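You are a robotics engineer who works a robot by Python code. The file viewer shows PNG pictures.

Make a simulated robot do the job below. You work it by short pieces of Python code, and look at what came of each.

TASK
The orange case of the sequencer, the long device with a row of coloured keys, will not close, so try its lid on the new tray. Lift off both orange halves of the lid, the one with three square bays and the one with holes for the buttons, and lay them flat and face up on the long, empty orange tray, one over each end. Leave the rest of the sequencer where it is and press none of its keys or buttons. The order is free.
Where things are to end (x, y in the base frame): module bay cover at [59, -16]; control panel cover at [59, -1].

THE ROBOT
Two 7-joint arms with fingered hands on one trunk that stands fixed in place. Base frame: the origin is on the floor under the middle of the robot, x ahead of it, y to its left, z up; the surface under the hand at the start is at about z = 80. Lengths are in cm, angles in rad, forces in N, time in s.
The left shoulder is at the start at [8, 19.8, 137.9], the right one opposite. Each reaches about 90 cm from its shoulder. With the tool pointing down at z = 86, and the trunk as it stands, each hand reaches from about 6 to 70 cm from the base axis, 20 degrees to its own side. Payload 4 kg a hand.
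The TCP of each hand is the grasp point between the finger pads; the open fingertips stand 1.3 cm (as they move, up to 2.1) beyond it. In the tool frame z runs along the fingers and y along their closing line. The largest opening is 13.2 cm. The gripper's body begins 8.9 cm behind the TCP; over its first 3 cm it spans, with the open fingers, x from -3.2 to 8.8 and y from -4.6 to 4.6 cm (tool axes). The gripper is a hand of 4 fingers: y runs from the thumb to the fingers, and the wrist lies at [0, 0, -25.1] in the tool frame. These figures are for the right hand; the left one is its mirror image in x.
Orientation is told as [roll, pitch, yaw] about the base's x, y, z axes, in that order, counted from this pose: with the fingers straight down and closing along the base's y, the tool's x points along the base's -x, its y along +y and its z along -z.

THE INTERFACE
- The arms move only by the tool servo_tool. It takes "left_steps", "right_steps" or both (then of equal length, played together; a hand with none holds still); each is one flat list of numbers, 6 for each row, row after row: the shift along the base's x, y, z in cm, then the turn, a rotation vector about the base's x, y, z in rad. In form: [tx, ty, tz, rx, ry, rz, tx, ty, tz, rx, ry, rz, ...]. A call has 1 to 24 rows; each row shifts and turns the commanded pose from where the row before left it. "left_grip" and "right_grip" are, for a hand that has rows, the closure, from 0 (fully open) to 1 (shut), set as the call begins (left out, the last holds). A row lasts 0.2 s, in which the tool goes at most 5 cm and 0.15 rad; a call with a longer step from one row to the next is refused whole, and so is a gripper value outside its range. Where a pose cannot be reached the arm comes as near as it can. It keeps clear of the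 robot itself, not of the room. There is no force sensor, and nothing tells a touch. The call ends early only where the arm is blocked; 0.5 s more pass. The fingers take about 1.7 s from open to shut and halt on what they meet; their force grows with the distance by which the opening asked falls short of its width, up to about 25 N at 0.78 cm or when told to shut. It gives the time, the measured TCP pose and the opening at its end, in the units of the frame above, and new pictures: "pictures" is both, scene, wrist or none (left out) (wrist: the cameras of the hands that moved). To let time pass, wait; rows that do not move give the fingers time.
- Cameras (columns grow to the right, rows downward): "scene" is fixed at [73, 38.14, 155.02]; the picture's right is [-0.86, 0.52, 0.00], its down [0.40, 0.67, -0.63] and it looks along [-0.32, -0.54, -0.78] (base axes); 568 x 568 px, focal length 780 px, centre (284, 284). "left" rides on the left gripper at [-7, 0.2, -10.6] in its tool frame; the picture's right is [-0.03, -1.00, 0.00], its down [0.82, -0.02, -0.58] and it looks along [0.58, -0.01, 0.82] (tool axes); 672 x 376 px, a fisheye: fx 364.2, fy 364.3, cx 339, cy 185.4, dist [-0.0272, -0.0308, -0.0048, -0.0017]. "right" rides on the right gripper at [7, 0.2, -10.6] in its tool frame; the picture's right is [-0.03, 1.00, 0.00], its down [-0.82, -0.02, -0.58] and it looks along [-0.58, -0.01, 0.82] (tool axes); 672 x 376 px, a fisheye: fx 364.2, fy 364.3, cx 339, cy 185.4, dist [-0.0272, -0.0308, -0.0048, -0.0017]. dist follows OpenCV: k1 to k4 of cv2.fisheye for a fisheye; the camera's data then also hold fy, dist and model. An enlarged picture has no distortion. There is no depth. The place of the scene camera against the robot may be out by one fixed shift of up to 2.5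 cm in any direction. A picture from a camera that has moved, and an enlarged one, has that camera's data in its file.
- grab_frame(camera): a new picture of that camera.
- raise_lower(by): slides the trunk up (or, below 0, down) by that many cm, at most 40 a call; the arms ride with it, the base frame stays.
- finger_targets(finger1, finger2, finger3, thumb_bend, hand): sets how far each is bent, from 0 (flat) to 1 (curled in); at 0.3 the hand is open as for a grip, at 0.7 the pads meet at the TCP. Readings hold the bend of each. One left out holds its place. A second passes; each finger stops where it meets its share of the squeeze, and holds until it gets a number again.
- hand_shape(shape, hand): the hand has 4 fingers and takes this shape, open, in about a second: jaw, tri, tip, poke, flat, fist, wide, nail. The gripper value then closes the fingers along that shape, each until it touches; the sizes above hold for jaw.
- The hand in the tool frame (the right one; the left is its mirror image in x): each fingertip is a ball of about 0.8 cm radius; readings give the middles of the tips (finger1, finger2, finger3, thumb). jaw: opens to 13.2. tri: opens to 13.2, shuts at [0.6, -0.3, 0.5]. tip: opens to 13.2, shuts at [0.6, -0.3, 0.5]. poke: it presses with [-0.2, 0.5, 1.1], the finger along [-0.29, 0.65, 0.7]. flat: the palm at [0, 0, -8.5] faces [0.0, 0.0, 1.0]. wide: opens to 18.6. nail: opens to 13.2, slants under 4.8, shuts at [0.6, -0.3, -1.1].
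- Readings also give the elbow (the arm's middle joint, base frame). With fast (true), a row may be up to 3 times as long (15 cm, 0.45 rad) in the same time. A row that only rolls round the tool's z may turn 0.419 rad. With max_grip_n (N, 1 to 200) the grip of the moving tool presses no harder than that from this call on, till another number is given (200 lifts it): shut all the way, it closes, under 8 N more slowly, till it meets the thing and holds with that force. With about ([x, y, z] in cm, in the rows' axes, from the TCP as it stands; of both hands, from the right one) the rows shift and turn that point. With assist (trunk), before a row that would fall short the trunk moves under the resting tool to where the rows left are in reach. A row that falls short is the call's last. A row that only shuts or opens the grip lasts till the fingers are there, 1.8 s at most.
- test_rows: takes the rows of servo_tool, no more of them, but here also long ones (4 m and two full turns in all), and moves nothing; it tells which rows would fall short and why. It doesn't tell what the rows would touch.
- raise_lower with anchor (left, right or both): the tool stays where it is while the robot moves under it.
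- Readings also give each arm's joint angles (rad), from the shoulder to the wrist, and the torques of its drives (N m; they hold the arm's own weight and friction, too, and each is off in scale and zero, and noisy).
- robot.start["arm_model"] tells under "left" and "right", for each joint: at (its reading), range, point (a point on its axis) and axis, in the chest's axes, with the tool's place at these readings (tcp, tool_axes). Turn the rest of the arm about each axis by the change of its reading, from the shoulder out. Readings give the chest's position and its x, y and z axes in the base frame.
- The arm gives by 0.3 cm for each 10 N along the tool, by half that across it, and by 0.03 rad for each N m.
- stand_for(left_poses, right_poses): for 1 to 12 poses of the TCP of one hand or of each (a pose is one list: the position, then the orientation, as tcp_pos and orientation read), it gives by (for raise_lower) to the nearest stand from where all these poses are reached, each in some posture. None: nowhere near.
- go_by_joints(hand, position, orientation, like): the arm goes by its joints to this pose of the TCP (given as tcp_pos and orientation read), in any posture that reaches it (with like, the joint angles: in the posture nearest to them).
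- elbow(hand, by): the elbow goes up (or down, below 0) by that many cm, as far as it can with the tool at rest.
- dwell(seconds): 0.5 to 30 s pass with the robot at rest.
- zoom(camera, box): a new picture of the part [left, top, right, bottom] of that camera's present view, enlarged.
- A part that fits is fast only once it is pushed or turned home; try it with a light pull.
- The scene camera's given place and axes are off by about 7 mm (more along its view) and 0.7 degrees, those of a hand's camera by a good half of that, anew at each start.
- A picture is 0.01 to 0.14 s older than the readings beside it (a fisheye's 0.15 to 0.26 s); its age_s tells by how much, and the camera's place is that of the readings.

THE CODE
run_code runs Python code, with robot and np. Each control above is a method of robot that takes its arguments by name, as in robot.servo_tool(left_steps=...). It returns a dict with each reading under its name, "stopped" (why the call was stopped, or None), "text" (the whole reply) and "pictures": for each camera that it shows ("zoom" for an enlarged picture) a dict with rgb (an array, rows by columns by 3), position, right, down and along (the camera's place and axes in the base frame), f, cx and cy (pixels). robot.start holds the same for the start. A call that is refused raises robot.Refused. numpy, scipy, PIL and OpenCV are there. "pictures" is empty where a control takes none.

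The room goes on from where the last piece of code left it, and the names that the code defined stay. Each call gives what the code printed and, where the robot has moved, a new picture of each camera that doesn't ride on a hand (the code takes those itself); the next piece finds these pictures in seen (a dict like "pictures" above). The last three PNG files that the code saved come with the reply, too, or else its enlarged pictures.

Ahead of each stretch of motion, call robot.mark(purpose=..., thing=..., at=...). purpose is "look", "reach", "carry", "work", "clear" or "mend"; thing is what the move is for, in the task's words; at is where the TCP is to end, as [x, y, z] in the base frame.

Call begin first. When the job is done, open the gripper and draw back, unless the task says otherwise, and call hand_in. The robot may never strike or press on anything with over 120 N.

Request:
begin()

```text
The code runs in /workdir/runs/start0.
t: 0.0
left_tcp_pos: [36.34, 13.76, 97.21]
left_orientation: [0.0, 0.0, 0.001]
left_width: 13.18
left_shape: jaw
left_bend: [0.3, 0.3, 0.3, 0.3]
left_fingertips: [[-1.79, 7.34, 0.46], [1.79, 7.45, 0.44], [1.77, -7.4, 0.56], [-1.77, -7.4, 0.56]]
left_joint angles: [-0.211, -0.794, 1.319, 1.463, 2.051, 2.632, -2.45]
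left_joint torques: [0.28, 3.73, 9.13, 4.61, 0.04, -0.03, -0.04]
left_elbow: [7.35, 19.63, 113.29]
right_tcp_pos: [36.06, -14.27, 103.18]
right_orientation: [0.0, 0.0, 0.001]
right_width: 13.19
right_shape: jaw
right_bend: [0.3, 0.3, 0.3, 0.3]
right_fingertips: [[1.81, 7.44, 0.47], [-1.8, 7.45, 0.47], [-1.81, -7.43, 0.54], [1.8, -7.36, 0.58]]
right_joint angles: [-0.195, -0.93, 1.618, 1.372, 1.847, 2.861, 0.471]
right_joint torques: [-0.17, 4.52, 15.3, 3.79, -0.13, -0.19, -0.11]
right_elbow: [7.88, -19.51, 117.17]
trunk travel left (down, up): [-78.8, 5.2]
chest position: [0.18, 0.12, 137.84]
chest axes: [[1.0, -0.0002, -0.0009], [0.0002, 1.0, 0.0], [0.0009, 0.0, 1.0]]
at 0 s; pictures: scene
```

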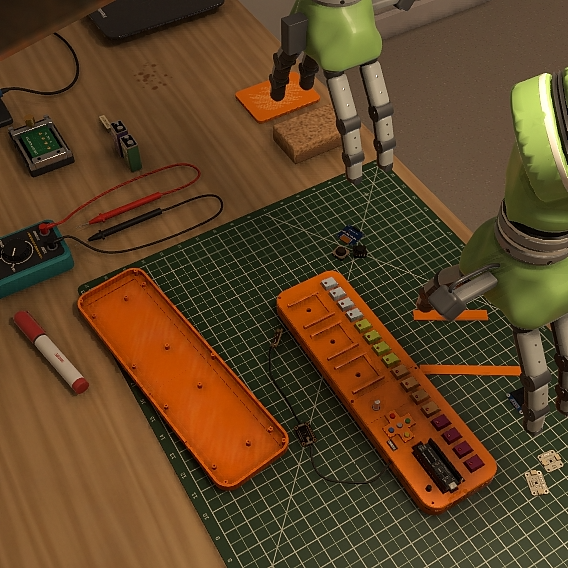

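```python
from PIL import Image
import json
print(robot.start.keys())
s=robot.start['pictures']['scene']
print({k:v for k,v in s.items() if k!='rgb'})
z1=robot.zoom(camera='scene',box=[260,255,520,515])
Image.fromarray(z1['pictures']['zoom']['rgb']).save('z1.png')
print({k:(v if k!='rgb' else v.shape) for k,v in z1['pictures']['zoom'].items()})
l=robot.grab_frame(camera='left'); r=robot.grab_frame(camera='right')
Image.fromarray(l['pictures']['left']['rgb']).save('l.png')
Image.fromarray(r['pictures']['right']['rgb']).save('r.png')
print({k:(v if k!='rgb' else v.shape) for k,v in l['pictures']['left'].items()})
print({k:(v if k!='rgb' else v.shape) for k,v in r['pictures']['right'].items()})
print(robot.start['arm_model'])
```

```text
dict_keys(['stopped', 'text', 't', 'left_tcp_pos', 'left_orientation', 'left_width', 'left_shape', 'left_bend', 'left_fingertips', 'left_joint angles', 'left_joint torques', 'left_elbow', 'right_tcp_pos', 'right_orientation', 'right_width', 'right_shape', 'right_bend', 'right_fingertips', 'right_joint angles', 'right_joint torques', 'right_elbow', 'trunk travel left (down, up)', 'chest position', 'chest axes', 'pictures', 'arm_model'])
{'position': array([ 73.  ,  38.14, 155.02]), 'right': array([-0.8552,  0.5183,  0.    ]), 'down': array([ 0.4039,  0.6664, -0.6268]), 'along': array([-0.3248, -0.536 , -0.7792]), 'f': 780.3, 'cx': 284.0, 'cy': 284.0, 'age_s': 0.044}
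{'position': array([ 73.  ,  38.14, 155.02]), 'right': array([-0.8552,  0.5183,  0.    ]), 'down': array([ 0.4039,  0.6664, -0.6268]), 'along': array([-0.3248, -0.536 , -0.7792]), 'f': 1704.6, 'cx': 52.4, 'cy': 63.4, 'age_s': 0.044, 'rgb': (568, 568, 3)}
{'position': array([ 43.36,  13.85, 107.83]), 'right': array([ 2.570e-02, -9.997e-01, -5.000e-04]), 'down': array([-0.815 , -0.0213,  0.5791]), 'along': array([-0.5789, -0.0144, -0.8153]), 'f': 364.2, 'cx': 339.0, 'cy': 185.4, 'fy': 364.3, 'dist': array([-0.0272, -0.0308, -0.0048, -0.0017]), 'model': 'fisheye', 'age_s': 0.159, 'rgb': (376, 672, 3)}
{'position': array([ 29.16, -13.96, 113.76]), 'right': array([ 2.780e-02,  9.996e-01, -8.000e-04]), 'down': array([ 0.8167, -0.0223,  0.5767]), 'along': array([ 0.5765, -0.0166, -0.8169]), 'f': 364.2, 'cx': 339.0, 'cy': 185.4, 'fy': 364.3, 'dist': array([-0.0272, -0.0308, -0.0048, -0.0017]), 'model': 'fisheye', 'age_s': 0.232, 'rgb': (376, 672, 3)}
{'left': {'at': [-0.21084, -0.795, 1.31895, 1.46293, 2.05129, 2.63161, -2.45044], 'range': [[-1.8675, 1.8675], [-1.15192, 2.16421], [-0.45379, 1.65806], [0.03491, 2.56563], [-2.86234, 2.86234], [-2.86234, 2.86234], [-3.00197, 3.00197]], 'point': [[7.87, 19.76, 10.03], [7.88, 19.76, 0.02], [-3.83, 22.26, -11.75], [7.45, 19.85, -24.48], [17.6, 17.68, -23.82], [36.15, 13.71, -15.41], [36.16, 13.71, -22.41]], 'axis': [[-0.0009, 0.0, 1.0], [-0.2092, -0.9779, -0.0002], [-0.2092, -0.9779, -0.0002], [-0.2092, -0.9779, -0.0002], [-0.8941, 0.1913, -0.405], [-0.6676, 0.552, 0.4996], [-0.0009, 0.0, 1.0]], 'slides': [False, False, False, False, False, False, False], 'tcp': [36.18, 13.71, -40.55], 'tool_axes': [[-1.0, 0.0001, -0.0009], [0.0001, 1.0, 0.0], [0.0009, 0.0, -1.0]]}, 'right': {'at': [-0.19565, -0.92974, 1.61775, 1.37235, 1.84673, 2.86007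, 0.47176], 'range': [[-1.8675, 1.8675], [-1.15192, 2.16421], [-0.45379, 1.65806], [0.03491, 2.56563], [-2.86234, 2.86234], [-2.86234, 2.86234], [-3.00197, 3.00197]], 'point': [[7.87, -19.75, 10.03], [7.88, -19.75, 0.02], [-5.31, -22.37, -10.03], [7.89, -19.75, -20.71], [18.0, -17.75, -19.29], [35.95, -14.19, -9.51], [35.96, -14.19, -16.51]], 'axis': [[0.0009, 0.0, -1.0], [0.1944, -0.9809, 0.0002], [0.1944, -0.9809, 0.0002], [0.1944, -0.9809, 0.0002], [0.8653, 0.1716, 0.471], [0.7719, 0.3934, -0.4994], [0.0011, -0.0001, -1.0]], 'slides': [False, False, False, False, False, False, False], 'tcp': [35.98, -14.19, -34.65], 'tool_axes': [[-1.0, 0.0001, -0.0011], [0.0001, 1.0, -0.0001], [0.0011, -0.0001, -1.0]]}}
at 0 s; pictures: z1.png, l.png, r.png
```

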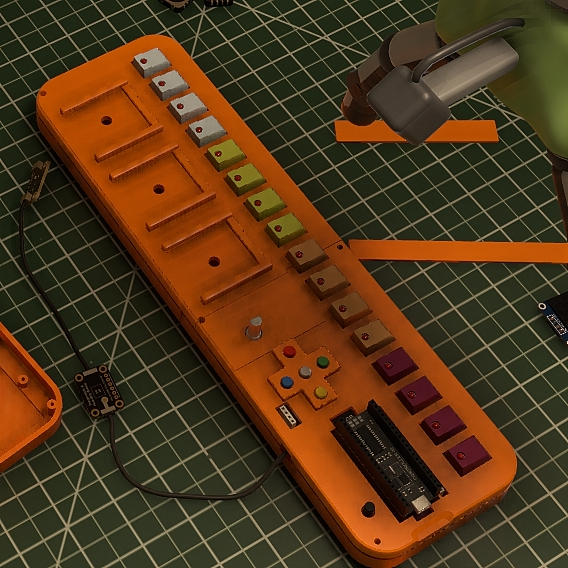

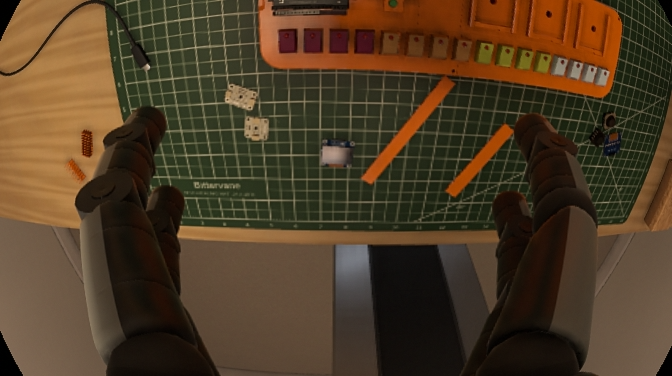

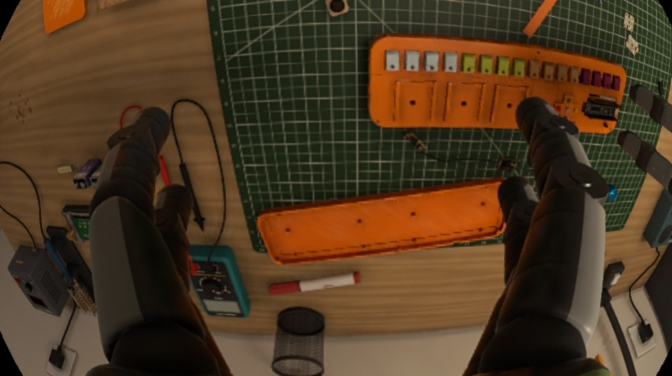

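```python
def zm(cam,box,name=None,scale=None):
    z=robot.zoom(camera=cam,box=box)['pictures']['zoom']
    if name:
        im=Image.fromarray(z['rgb'])
        if scale: im=im.resize((int(im.width*scale),int(im.height*scale)),Image.LANCZOS)
        im.save(name)
    print(name,{k:(np.round(v,4) if k!='rgb' else v.shape) for k,v in z.items() if k!='model'})
    return z
za=zm('scene',[270,260,400,390],'za.png',1.8)
zb=zm('scene',[325,335,445,455],'zb.png',1.8)
zc=zm('scene',[380,395,505,520],'zc.png',1.8)
```

```text
za.png {'position': array([ 73.  ,  38.14, 155.02]), 'right': array([-0.8552,  0.5183,  0.    ]), 'down': array([ 0.4039,  0.6664, -0.6268]), 'along': array([-0.3248, -0.536 , -0.7792]), 'f': np.float64(3409.2), 'cx': np.float64(61.2), 'cy': np.float64(104.9), 'age_s': np.float64(0.044), 'rgb': (568, 568, 3)}
zb.png {'position': array([ 73.  ,  38.14, 155.02]), 'right': array([-0.8552,  0.5183,  0.    ]), 'down': array([ 0.4039,  0.6664, -0.6268]), 'along': array([-0.3248, -0.536 , -0.7792]), 'f': np.float64(3693.3), 'cx': np.float64(-194.1), 'cy': np.float64(-241.4), 'age_s': np.float64(0.044), 'rgb': (568, 568, 3)}
zc.png {'position': array([ 73.  ,  38.14, 155.02]), 'right': array([-0.8552,  0.5183,  0.    ]), 'down': array([ 0.4039,  0.6664, -0.6268]), 'along': array([-0.3248, -0.536 , -0.7792]), 'f': np.float64(3545.6), 'cx': np.float64(-436.2), 'cy': np.float64(-504.4), 'age_s': np.float64(0.044), 'rgb': (568, 568, 3)}
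at 0 s; pictures: za.png, zb.png, zc.png
```

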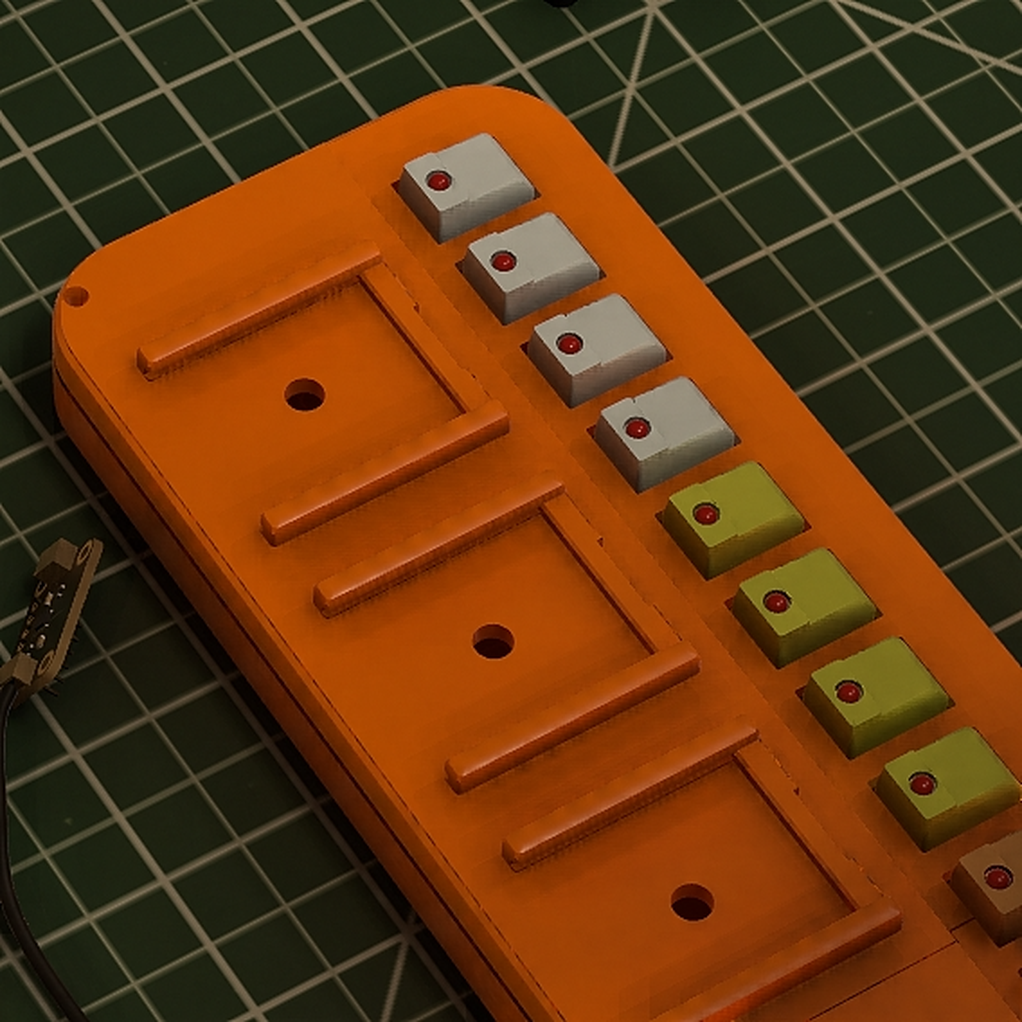

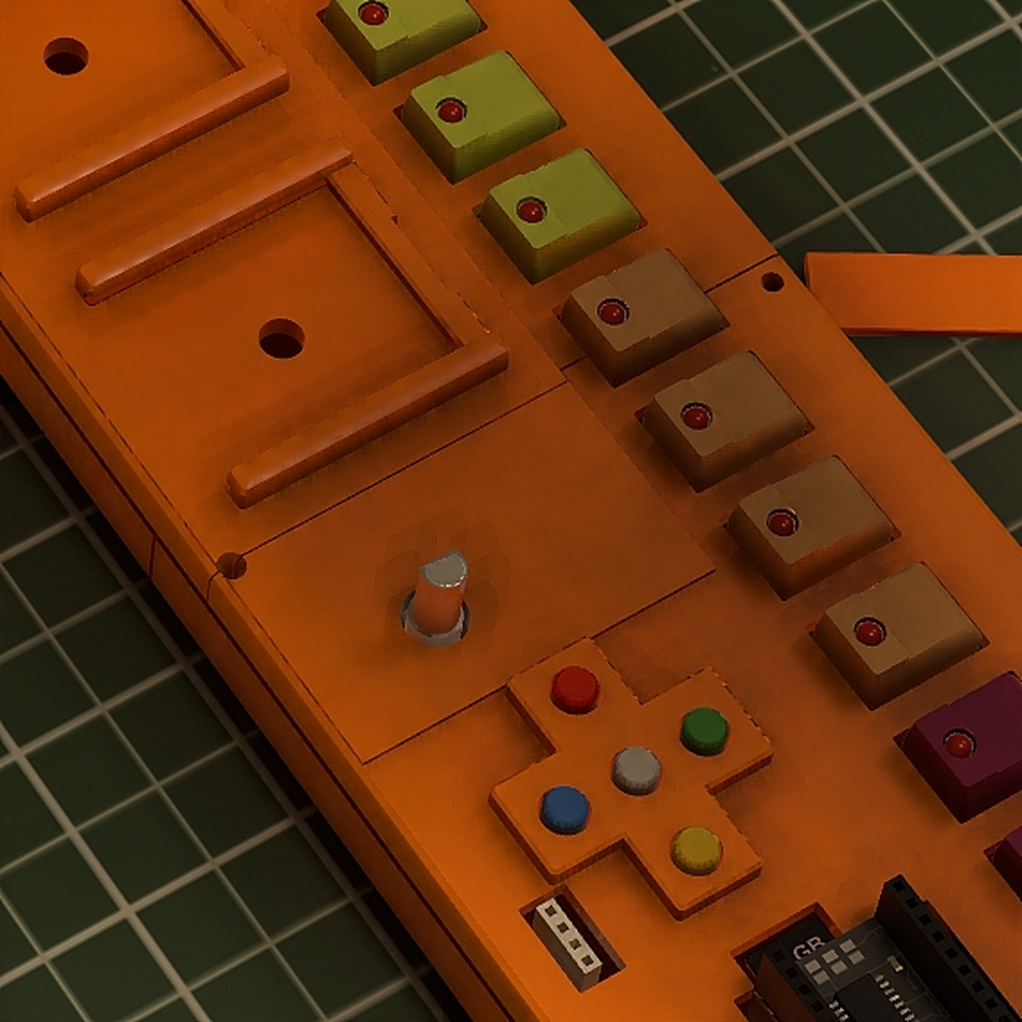

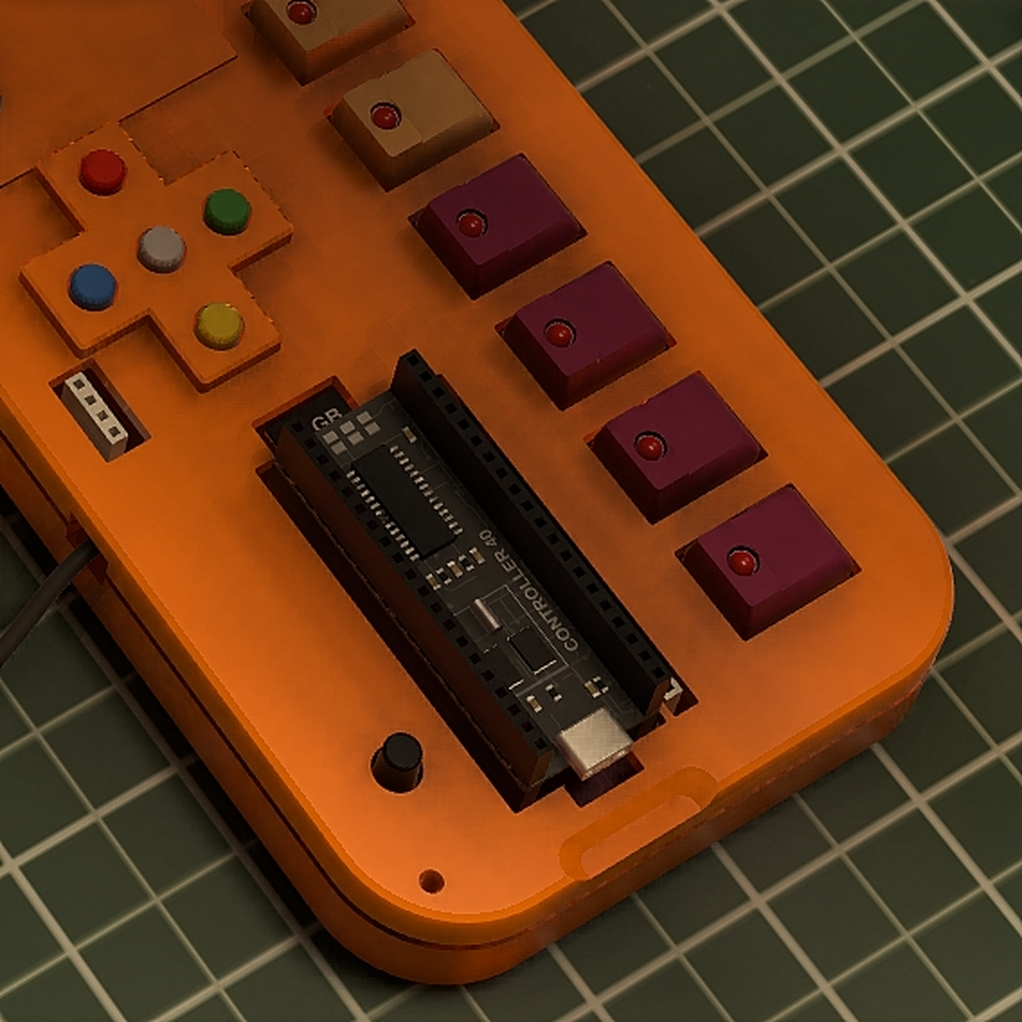

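```python
zt=zm('scene',[70,260,300,490],'zt.png',1.8)
zr=zm('right',[355,10,645,172],'zr.png',1.8)
zl=zm('left',[245,0,635,218],'zl.png',1.8)
```

```text
zt.png {'position': array([ 73.  ,  38.14, 155.02]), 'right': array([-0.8552,  0.5183,  0.    ]), 'down': array([ 0.4039,  0.6664, -0.6268]), 'along': array([-0.3248, -0.536 , -0.7792]), 'f': np.float64(1927.0), 'cx': np.float64(528.5), 'cy': np.float64(59.3), 'age_s': np.float64(0.044), 'rgb': (568, 568, 3)}
zr.png {'position': array([ 29.16, -13.96, 113.76]), 'right': array([ 2.780e-02,  9.996e-01, -8.000e-04]), 'down': array([ 0.8167, -0.0223,  0.5767]), 'along': array([ 0.5765, -0.0166, -0.8169]), 'f': np.float64(460.0), 'cx': np.float64(-20.3), 'cy': np.float64(542.6), 'age_s': np.float64(0.232), 'rgb': (672, 672, 3)}
zl.png {'position': array([ 43.36,  13.85, 107.83]), 'right': array([ 2.570e-02, -9.997e-01, -5.000e-04]), 'down': array([-0.815 , -0.0213,  0.5791]), 'along': array([-0.5789, -0.0144, -0.8153]), 'f': np.float64(391.2), 'cx': np.float64(115.2), 'cy': np.float64(485.7), 'age_s': np.float64(0.159), 'rgb': (672, 672, 3)}
at 0 s; pictures: zt.png, zr.png, zl.png
```

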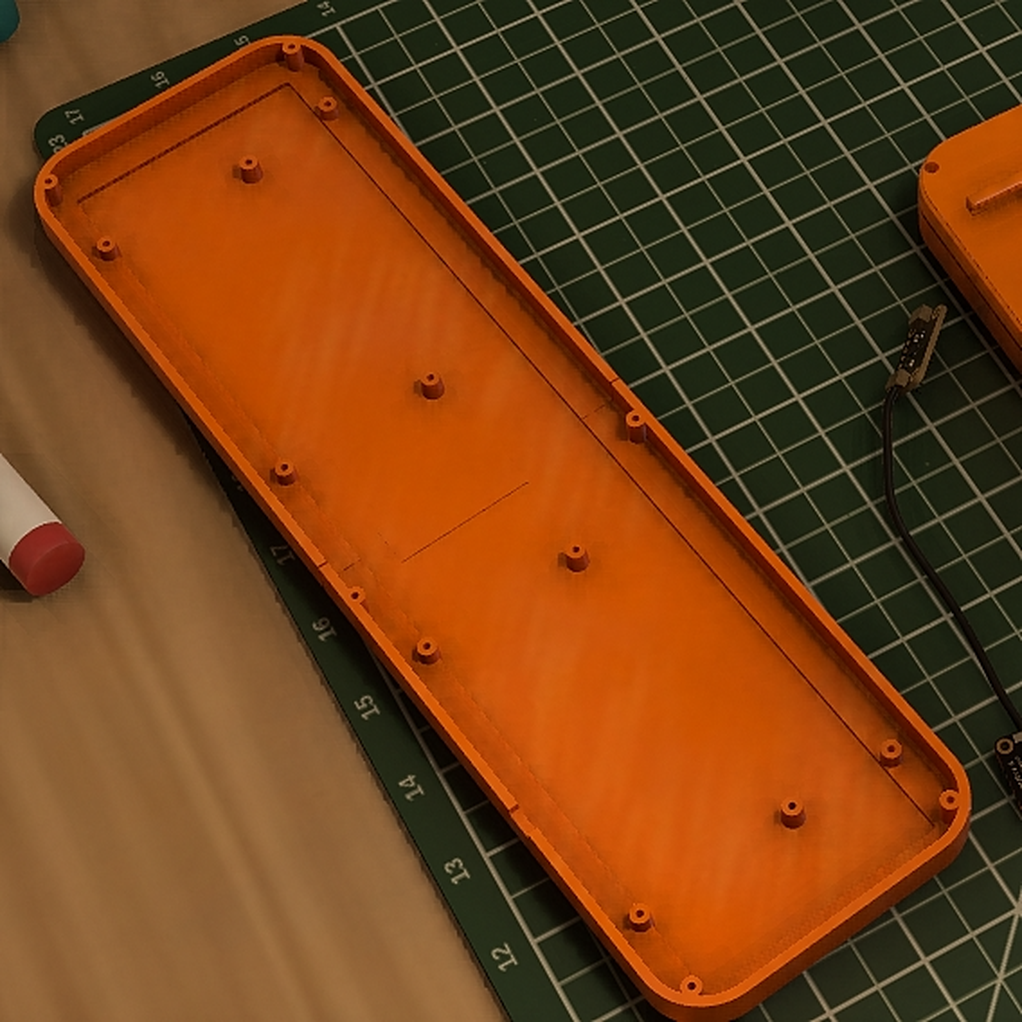

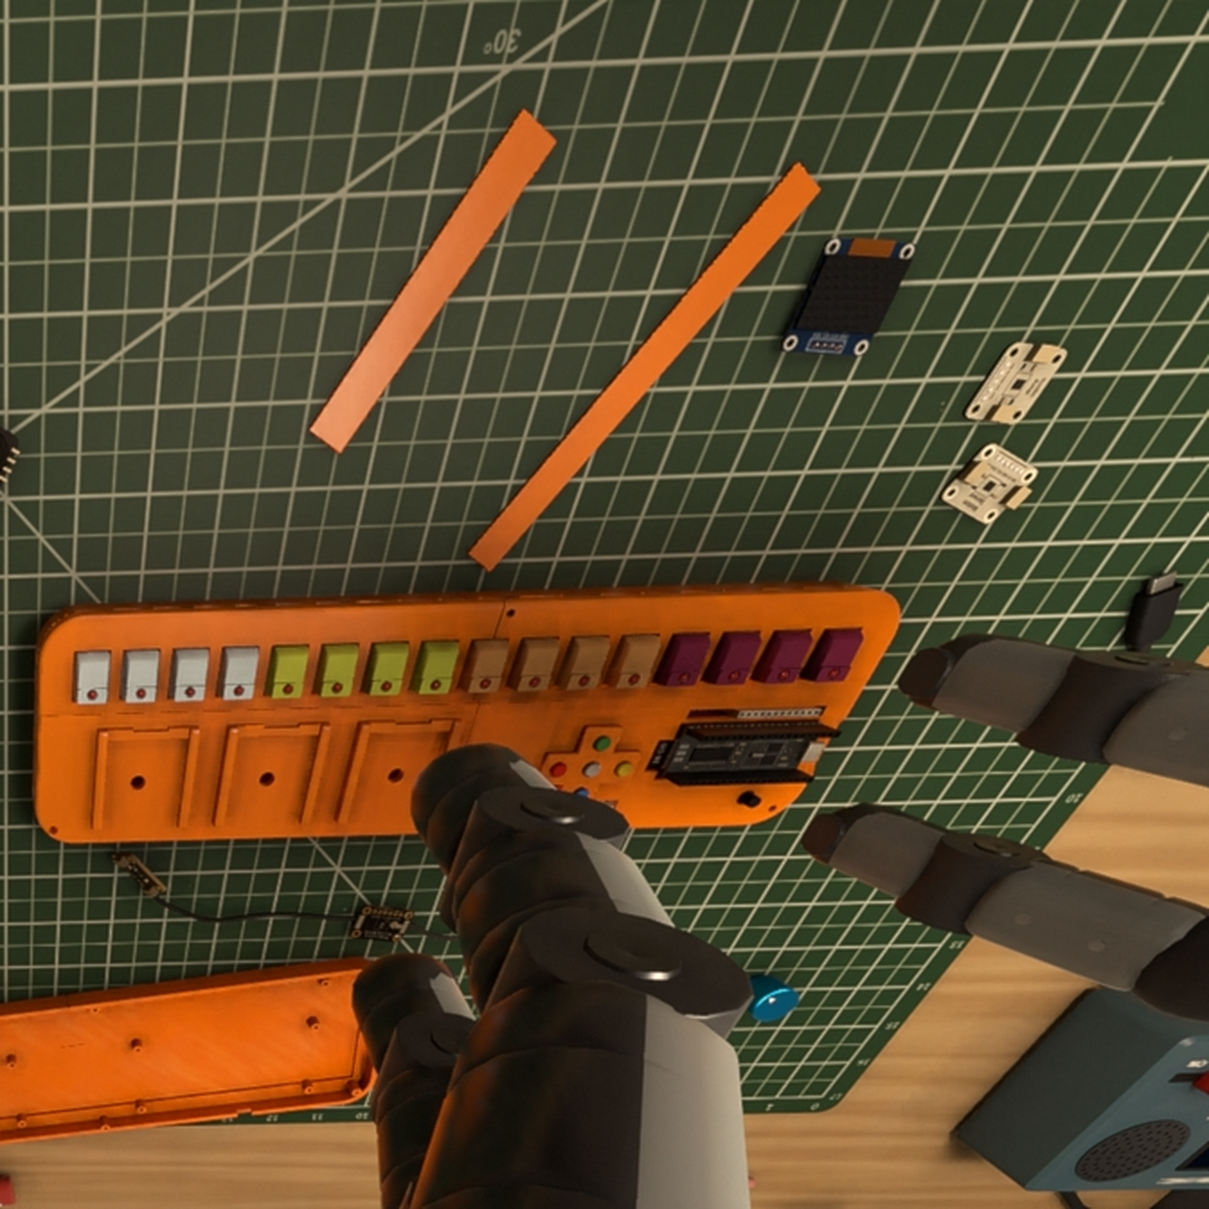

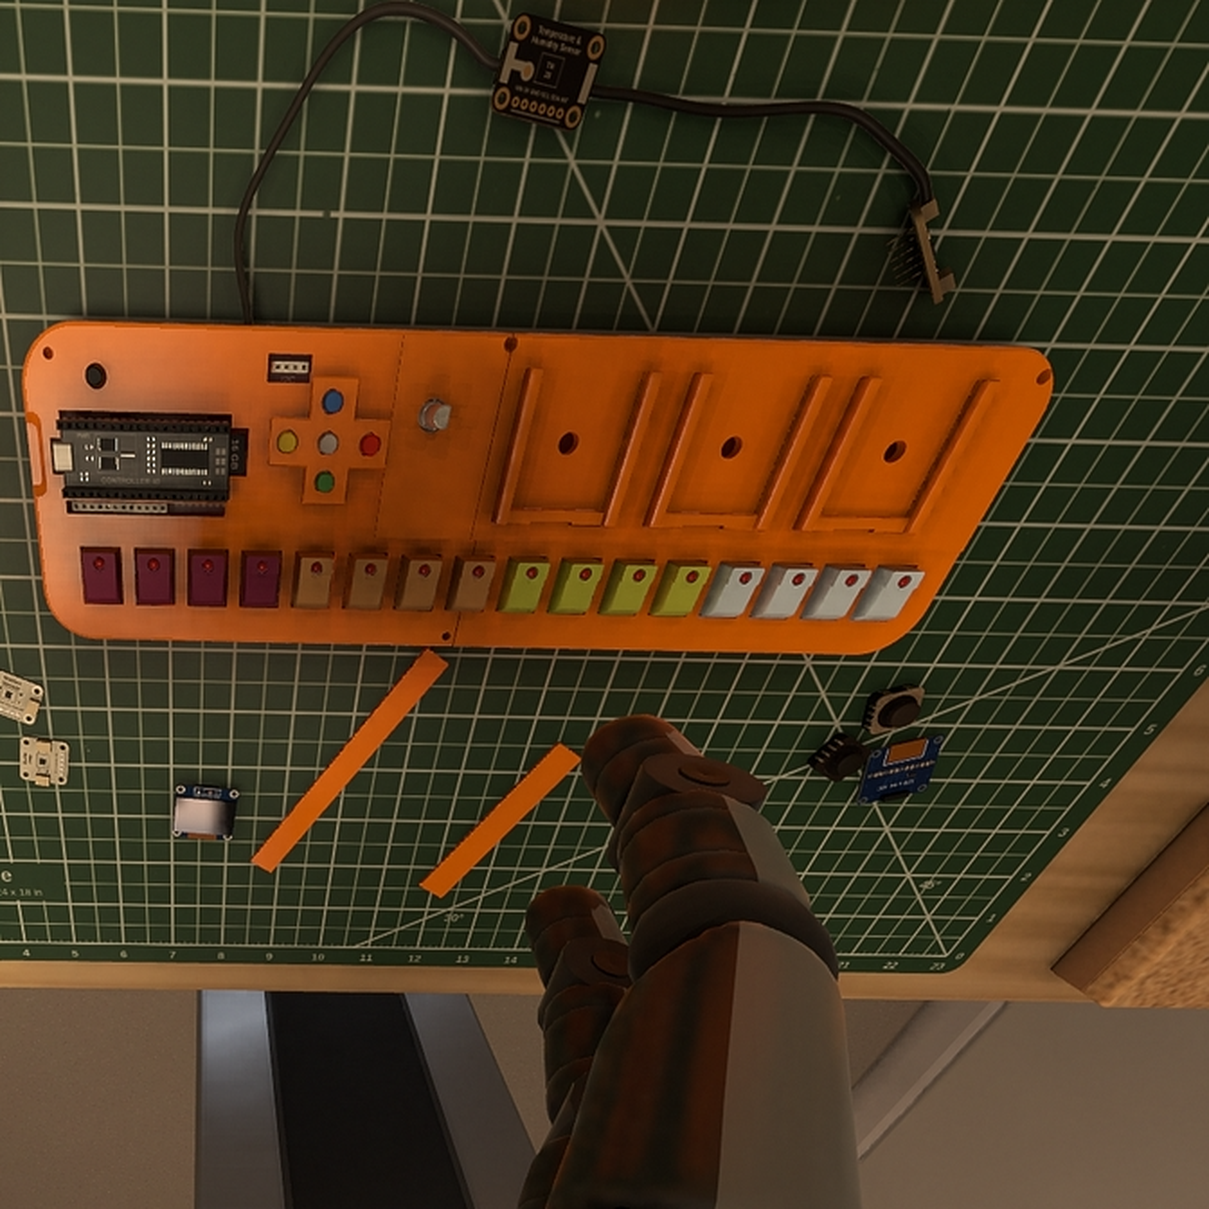

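```python
from scipy.optimize import least_squares
from scipy.spatial.transform import Rotation as Rot
import cv2
np.set_printoptions(precision=3,suppress=True,linewidth=160)
def Rc(c): 
    M=np.array([c['right'],c['down'],c['along']]).T
    u,_,vt=np.linalg.svd(M); return u@vt
def ray(c,u,v,s=1.8):
    # u,v continuous coords in scaled picture (edge origin)
    d=np.array([(u/s-c['cx'])/c['f'],(v/s-c['cy'])/c['f'],1.0]); d/=np.linalg.norm(d)
    return d
obs={
 'bay1':[('L',zl,895,451),('R',zr,138,782),('S',za,304,394)],
 'bay2':[('L',zl,731,447),('R',zr,267,778),('S',za,492,641)],
 'bay3':[('L',zl,568,443),('R',zr,395,775),('S',za,692,902)],
 'scrA':[('L',zl,1043,377),('R',zr,53,830),('S',za,76,296)],
 'scrMf':[('L',zl,511,344),('S',zb,232,565)],
 'scrMn':[('L',zl,446,636),('R',zr,510,612),('S',zb,772,282)],
 'scrB':[('L',zl,48,353),('R',zr,772,807),('S',zc,431,881)],
 'red':[('L',zl,371,444),('R',zr,558,770),('S',zb,575,688)],
 'grey':[('L',zl,329,443),('R',zr,591,769),('S',zb,637,768)],
 'yel':[('L',zl,287,441),('R',zr,625,769),('S',zb,697,848)],
 'grn':[('L',zl,324,482),('R',zr,602,743),('S',zb,704,729)],
}
def tri(rays):
    A=np.zeros((3,3));b=np.zeros(3)
    for o,d in rays:
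        P=np.eye(3)-np.outer(d,d);A+=P;b+=P@o
    p=np.linalg.solve(A,b)
    return p,[np.linalg.norm(np.cross(p-o,d)) for o,d in rays]
for k,v in obs.items():
    rs=[(c['position'],Rc(c)@ray(c,u,w)) for n,c,u,w in v]
    p,e=tri(rs); 
    p2,e2=tri(rs[:2])
    print(k,p,np.array(e),'| first two',p2,np.array(e2))
zh=zm('scene',[260,0,420,200],'zh.png',1.8)
zh2=zm('scene',[400,250,568,440],'zh2.png',1.8)
```

```text
bay1 [42.066 -7.361 82.24 ] [0.245 0.009 0.246] | first two [41.967 -7.423 82.508] [0.003 0.003]
bay2 [42.067 -2.248 82.16 ] [0.277 0.032 0.261] | first two [41.946 -2.333 82.48 ] [0.004 0.004]
bay3 [42.074  2.835 82.087] [0.308 0.067 0.276] | first two [41.942  2.707 82.464] [0.029 0.029]
scrA [ 44.035 -10.667  82.244] [0.212 0.038 0.221] | first two [ 43.938 -10.707  82.477] [0.019 0.019]
scrMf [44.299  4.841 80.998] [0.193 0.193] | first two [44.299  4.841 80.998] [0.193 0.193]
scrMn [36.076  5.338 82.011] [0.362 0.064 0.33 ] | first two [36.002  5.147 82.44 ] [0.037 0.037]
scrB [43.998 18.815 81.702] [0.307 0.179 0.235] | first two [43.789 18.498 82.279] [0.054 0.054]
red [41.929  9.025 82.307] [0.339 0.117 0.282] | first two [41.783  8.827 82.777] [0.032 0.032]
grey [41.926 10.318 82.281] [0.338 0.126 0.275] | first two [41.778 10.104 82.766] [0.036 0.036]
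yel [41.954 11.612 82.312] [0.332 0.137 0.269] | first two [41.799 11.391 82.809] [0.034 0.034]
grn [40.88  10.325 82.279] [0.334 0.121 0.276] | first two [40.743 10.122 82.749] [0.047 0.047]
zh.png {'position': array([ 73.  ,  38.14, 155.02]), 'right': array([-0.855,  0.518,  0.   ]), 'down': array([ 0.404,  0.666, -0.627]), 'along': array([-0.325, -0.536, -0.779]), 'f': np.float64(2216.0), 'cx': np.float64(125.0), 'cy': np.float64(806.6), 'age_s': np.float64(0.044), 'rgb': (568, 568, 3)}
zh2.png {'position': array([ 73.  ,  38.14, 155.02]), 'right': array([-0.855,  0.518,  0.   ]), 'down': array([ 0.404,  0.666, -0.627]), 'along': array([-0.325, -0.536, -0.779]), 'f': np.float64(2332.6), 'cx': np.float64(-281.0), 'cy': np.float64(101.6), 'age_s': np.float64(0.044), 'rgb': (568, 568, 3)}
at 0 s; pictures: zh.png, zh2.png
```

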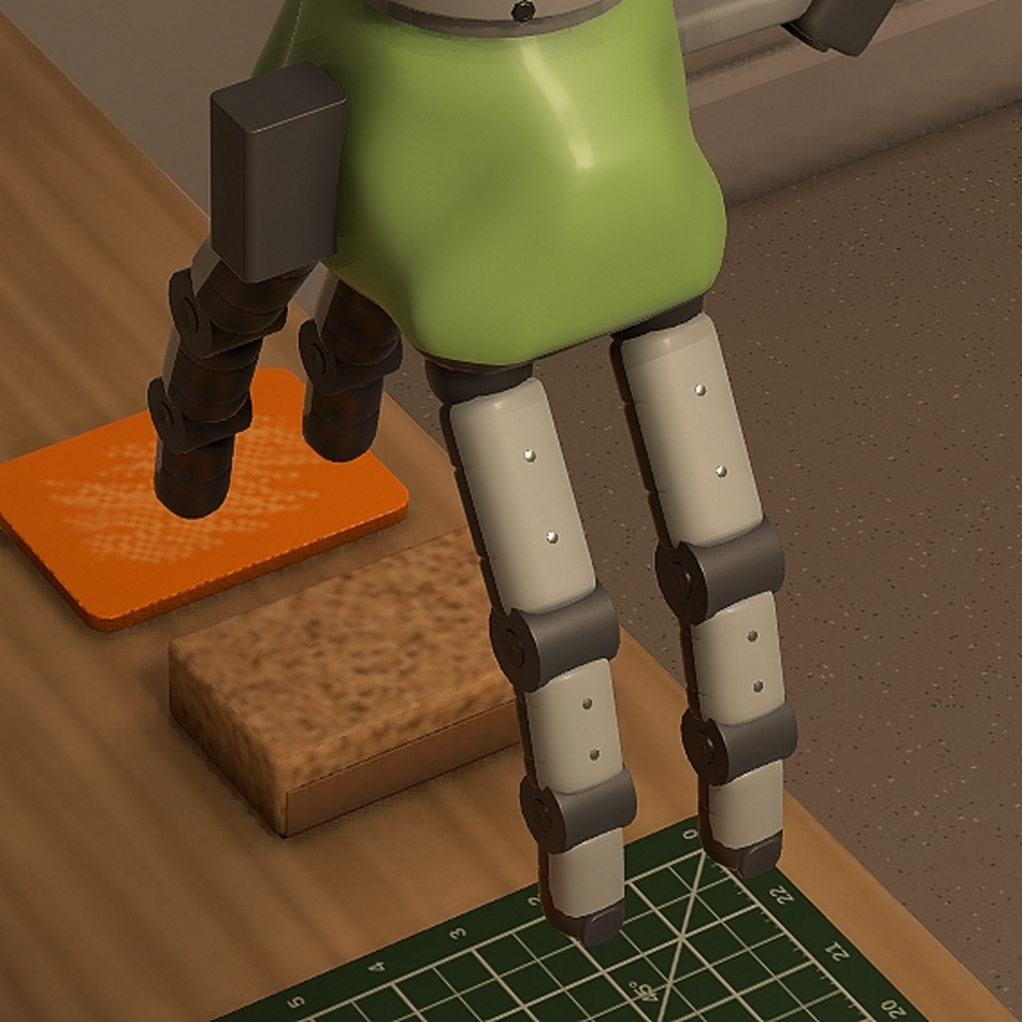

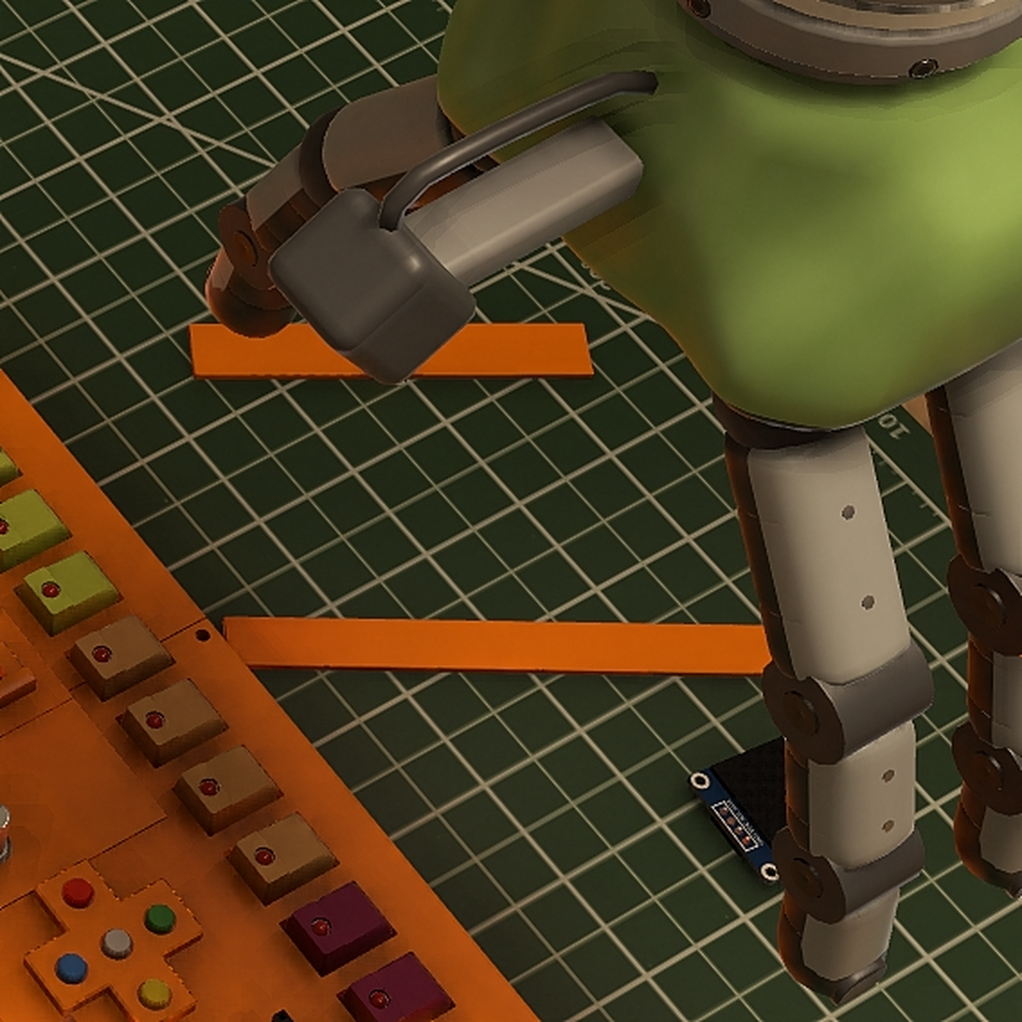

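```python
from scipy import ndimage as ndi
# pose = (pos, R) ; pictures are pinhole zooms, continuous pixel coords (edge origin)
def proj(c,pose,P):
    q=(np.atleast_2d(P)-pose[0])@pose[1]
    return np.c_[c['f']*q[:,0]/q[:,2]+c['cx'],c['f']*q[:,1]/q[:,2]+c['cy']]
def nom(c): return (np.array(c['position'],float),Rc(c))
def rect(c,pose,z,x0,x1,y0,y1,res=30):
    # picture: rows = -x (far at top), cols = -y (left at left)
    xs=x1-(np.arange(int((x1-x0)*res))+.5)/res; ys=y1-(np.arange(int((y1-y0)*res))+.5)/res
    X,Y=np.meshgrid(xs,ys,indexing='ij')
    uv=proj(c,pose,np.c_[X.ravel(),Y.ravel(),np.full(X.size,z)])-0.5
    im=cv2.remap(c['rgb'],uv[:,0].reshape(X.shape).astype(np.float32),uv[:,1].reshape(X.shape).astype(np.float32),cv2.INTER_CUBIC)
    return im,xs,ys
zs0=robot.zoom(camera='scene',box=[70,170,568,568])['pictures']['zoom']
print({k:(v if k!='rgb' else v.shape) for k,v in zs0.items()})
ims=[rect(c,nom(c),80.2,20,66,-28,30,14)[0] for c in (zl,zr,zs0)]
Image.fromarray(np.vstack(ims)).save('rect.png')
```

```text
{'position': array([ 73.  ,  38.14, 155.02]), 'right': array([-0.855,  0.518,  0.   ]), 'down': array([ 0.404,  0.666, -0.627]), 'along': array([-0.325, -0.536, -0.779]), 'f': 890.0, 'cx': 244.1, 'cy': 244.1, 'age_s': 0.044, 'rgb': (568, 568, 3)}
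at 0 s; pictures: rect.png
```

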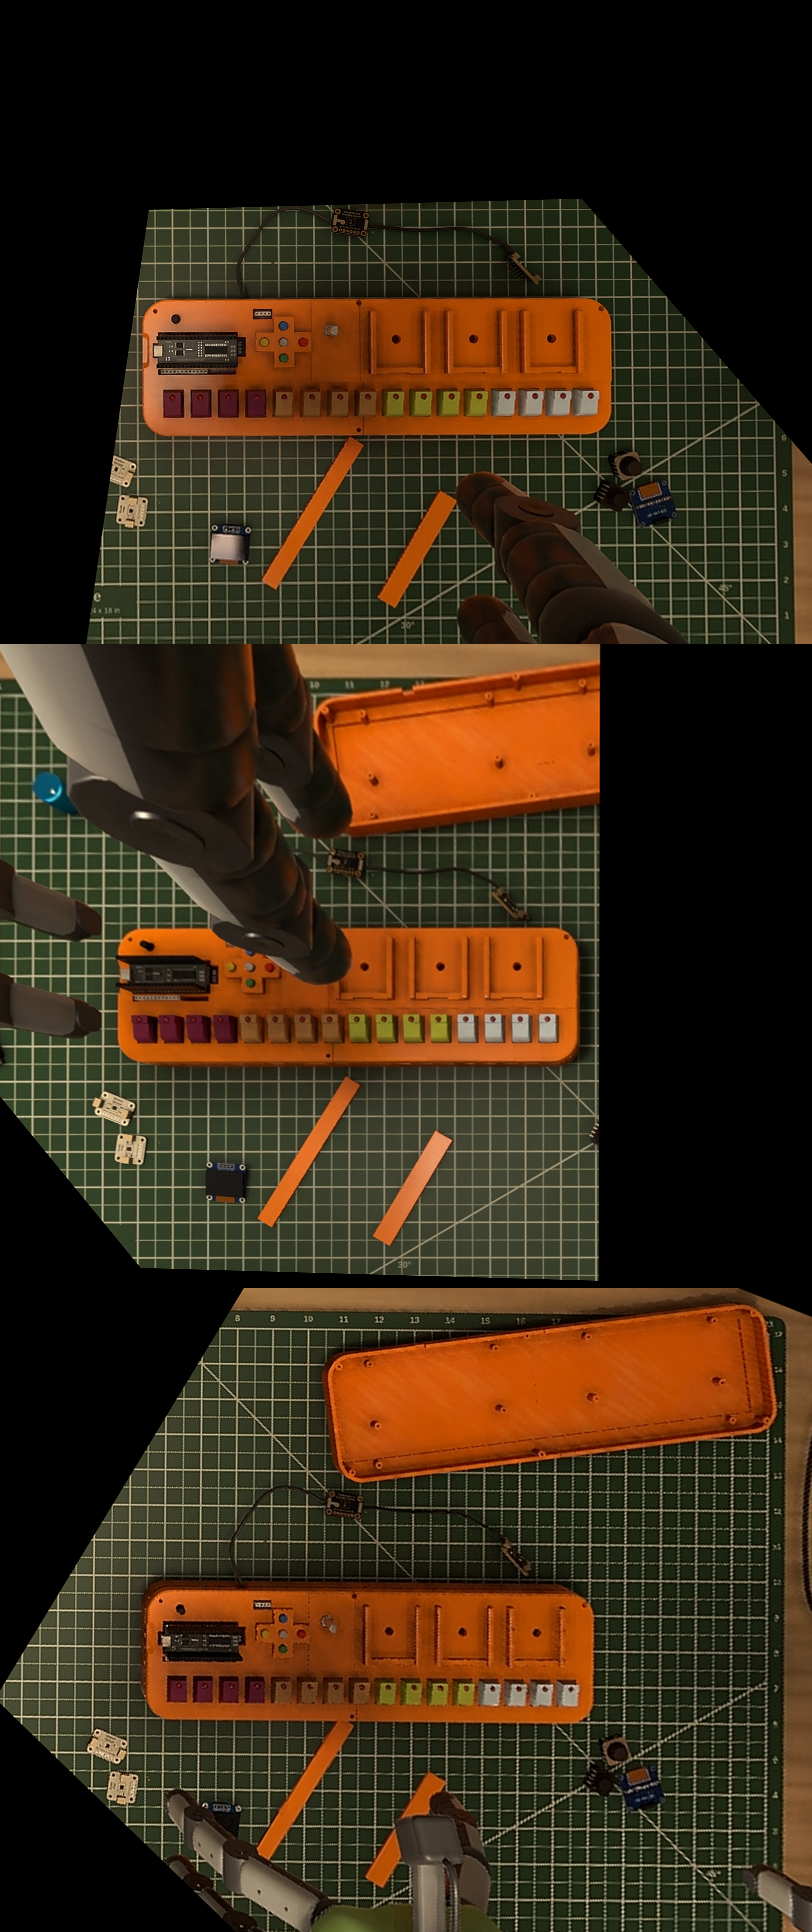

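```python
ZM=80.2; G=1.27
def crosses(c,pose,box=(20,66,-28,34),res=30):
    im,xs,ys=rect(c,pose,ZM,*box,res)
    f=im.astype(np.float32)
    g=f[...,2]*0.5+f[...,1]*0.25+f[...,0]*0.25
    bad=((f[...,0]-f[...,1])>38)|(f.sum(2)<6)
    bad=ndi.binary_dilation(bad,iterations=14)
    # line responses
    h=ndi.uniform_filter1d(-ndi.gaussian_filter1d(g,2.5,axis=0,order=2),25,axis=1)
    v=ndi.uniform_filter1d(-ndi.gaussian_filter1d(g,2.5,axis=1,order=2),25,axis=0)
    m=np.sqrt(np.clip(h,0,None)*np.clip(v,0,None))
    mx=(m==ndi.maximum_filter(m,21))&(m>0.5)&~bad
    out=[]
    for r,k in zip(*np.nonzero(mx)):
        if r<15 or k<15 or r>=m.shape[0]-15 or k>=m.shape[1]-15: continue
        rr=r-2+np.argmax(h[r-2:r+3,k]); kk=k-2+np.argmax(v[r,k-2:k+3])
        a,b,d=h[rr-1:rr+2,k]; e,ff,gg=v[r,kk-1:kk+2]
        if a-2*b+d>=0 or e-2*ff+gg>=0: continue
        dr=0.5*(a-d)/(a-2*b+d); dk=0.5*(e-gg)/(e-2*ff+gg)
        if abs(dr)>1 or abs(dk)>1: continue
        out.append([xs[0]-(rr+dr)/res,ys[0]-(kk+dk)/res,ZM])
    P=np.array(out).reshape(-1,3)
    return P,proj(c,pose,P)
for n,c in (('L',zl),('R',zr),('S',zs0)):
    P,uv=crosses(c,nom(c))
    best=None
    for th in np.arange(-0.03,0.03,0.001):
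      for sc in np.arange(0.97,1.03,0.002):
        q=(P[:,:2]-[40,4])@np.array([[np.cos(th),-np.sin(th)],[np.sin(th),np.cos(th)]])/sc
        e=np.exp(2j*np.pi*q/G).mean(0)
        if best is None or abs(e).sum()>best[0]: best=(abs(e).sum(),th,sc,np.angle(e)/2/np.pi*G)
    print(n,len(P),best)
```

```text
L 623 (np.float64(1.5079557296111474), np.float64(0.006000000000000033), np.float64(0.996), array([-0.408, -0.251]))
R 758 (np.float64(1.3720812864702503), np.float64(2.7755575615628914e-17), np.float64(0.988), array([-0.242, -0.217]))
S 1065 (np.float64(0.9538523403281393), np.float64(-0.009999999999999981), np.float64(0.998), array([0.199, 0.362]))
at 0 s; pictures: none, as the robot has not moved
```

```python
X0,Y0=39.67,3.77
def upd(pose,x): return (pose[0]+x[:3], Rot.from_rotvec(x[3:6]).as_matrix()@pose[1])
def snap(P): 
    Q=P.copy(); Q[:,0]=X0+np.round((P[:,0]-X0)/G)*G; Q[:,1]=Y0+np.round((P[:,1]-Y0)/G)*G; return Q
def fitpose(cs,pose,box=(20,66,-28,34),its=3,verbose=True,ctr=None):
    if isinstance(cs,dict): cs=[cs]
    for it in range(its):
        D=[(c,)+crosses(c,pose,box) for c in cs]
        for sub,(thr,rad) in enumerate(((0.45,8),(0.4,14),(0.3,22),(0.2,99),(0.08,99))):
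            if it>0 and sub<3: continue
            data=[]
            for c,P,uv in D:
                if len(P)==0: continue
                d=np.c_[(uv[:,0]-c['cx'])/c['f'],(uv[:,1]-c['cy'])/c['f'],np.ones(len(uv))]@pose[1].T
                Pp=pose[0]+d*((ZM-pose[0][2])/d[:,2])[:,None]
                Q=snap(Pp); ok=np.linalg.norm(Q-Pp,axis=1)<thr
                cc=np.array(ctr if ctr is not None else [40,4])
                ok&=np.linalg.norm(Pp[:,:2]-cc,axis=1)<rad
                data.append((c,Q[ok],uv[ok]))
            def res(x):
                p=upd(pose,x); r=[]
                for c,Q,uv in data:
                    d=np.c_[(uv[:,0]-c['cx'])/c['f'],(uv[:,1]-c['cy'])/c['f'],np.ones(len(uv))]@p[1].T
                    Pp=p[0]+d*((ZM-p[0][2])/d[:,2])[:,None]
                    r.append((Pp-Q)[:,:2].ravel())
                r.append(x[:3]*0.02); r.append(x[3:]*1.0)
                return np.concatenate(r)
            s=least_squares(res,np.zeros(6),loss='soft_l1',f_scale=0.02)
            pose=upd(pose,s.x)
    r=res(np.zeros(6))[:-6]
    if verbose: print(' n',len(r)//2,'of',sum(len(d[1]) for d in D),'rms',r.std().round(4),'dpos',pose[0]-cs[0]['position'],'drot(deg)',np.degrees(Rot.from_matrix(pose[1]@Rc(cs[0]).T).as_rotvec()))
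    return pose
PL=fitpose(zl,nom(zl)); PR=fitpose(zr,nom(zr))
poses={'L':PL,'R':PR}
pts={}
for k,v in obs.items():
    vv=[(poses[n][0],poses[n][1]@ray(c,u,w)) for n,c,u,w in v if n!='S']
    if len(vv)==2: pts[k],e=tri(vv); print(k,pts[k],np.array(e))
def res(x):
    p=upd(nom(za),x); r=[]
    for k,v in obs.items():
        if k in pts:
            n,c,u,w=v[-1]; r+=list(np.cross(pts[k]-p[0],p[1]@ray(c,u,w))/0.03)
    return np.r_[r,x[:3]/1.5,x[3:]/0.012]
PS=upd(nom(za),least_squares(res,np.zeros(6)).x); print(PS[0]-za['position'])
stiles=[robot.zoom(camera='scene',box=b)['pictures']['zoom'] for b in ([150,150,400,400],[318,318,568,568],[130,318,380,568],[318,160,568,410])]
PS=fitpose(stiles,PS); poses['S']=PS
for k,v in obs.items():
    vv=[(poses[n][0],poses[n][1]@ray(c,u,w)) for n,c,u,w in v]
    pts[k],e=tri(vv); print(k,pts[k],np.array(e))
```

```text
n 472 of 636 rms 0.0087 dpos [-0.159  0.159  0.129] drot(deg) [-0.171 -0.496 -0.232]
 n 497 of 772 rms 0.0095 dpos [-0.375 -0.217  0.247] drot(deg) [ 0.08  -0.223 -0.063]
bay1 [41.906 -7.538 82.429] [0.029 0.029]
bay2 [41.899 -2.385 82.399] [0.029 0.029]
bay3 [41.91   2.716 82.389] [0.012 0.012]
scrA [ 43.886 -10.866  82.422] [0.004 0.004]
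scrMn [35.914  5.205 82.303] [0.017 0.017]
scrB [43.807 18.639 82.27 ] [0.022 0.022]
red [41.762  8.903 82.717] [0.021 0.021]
grey [41.761 10.192 82.71 ] [0.021 0.021]
yel [41.784 11.491 82.757] [0.025 0.025]
grn [40.716 10.215 82.68 ] [0.011 0.011]
[-0.622 -0.152  0.323]
 n 972 of 1442 rms 0.0076 dpos [-1.179 -0.121  0.429] drot(deg) [-0.005 -0.303  0.611]
bay1 [41.9   -7.55  82.453] [0.033 0.036 0.031]
bay2 [41.895 -2.403 82.429] [0.035 0.039 0.039]
bay3 [41.899  2.702 82.424] [0.032 0.013 0.027]
scrA [ 43.877 -10.874  82.447] [0.024 0.009 0.028]
scrMf [44.321  5.188 82.538] [0.005 0.005]
scrMn [35.911  5.193 82.327] [0.026 0.018 0.019]
scrB [43.793 18.596 82.332] [0.038 0.032 0.024]
red [41.75   8.893 82.747] [0.033 0.018 0.019]
grey [41.746 10.18  82.745] [0.035 0.018 0.022]
yel [41.773 11.468 82.8  ] [0.038 0.028 0.024]
grn [40.707 10.185 82.731] [0.039 0.02  0.034]
at 0 s; pictures: 015_zoom.png, 016_zoom.png, 017_zoom.png
```

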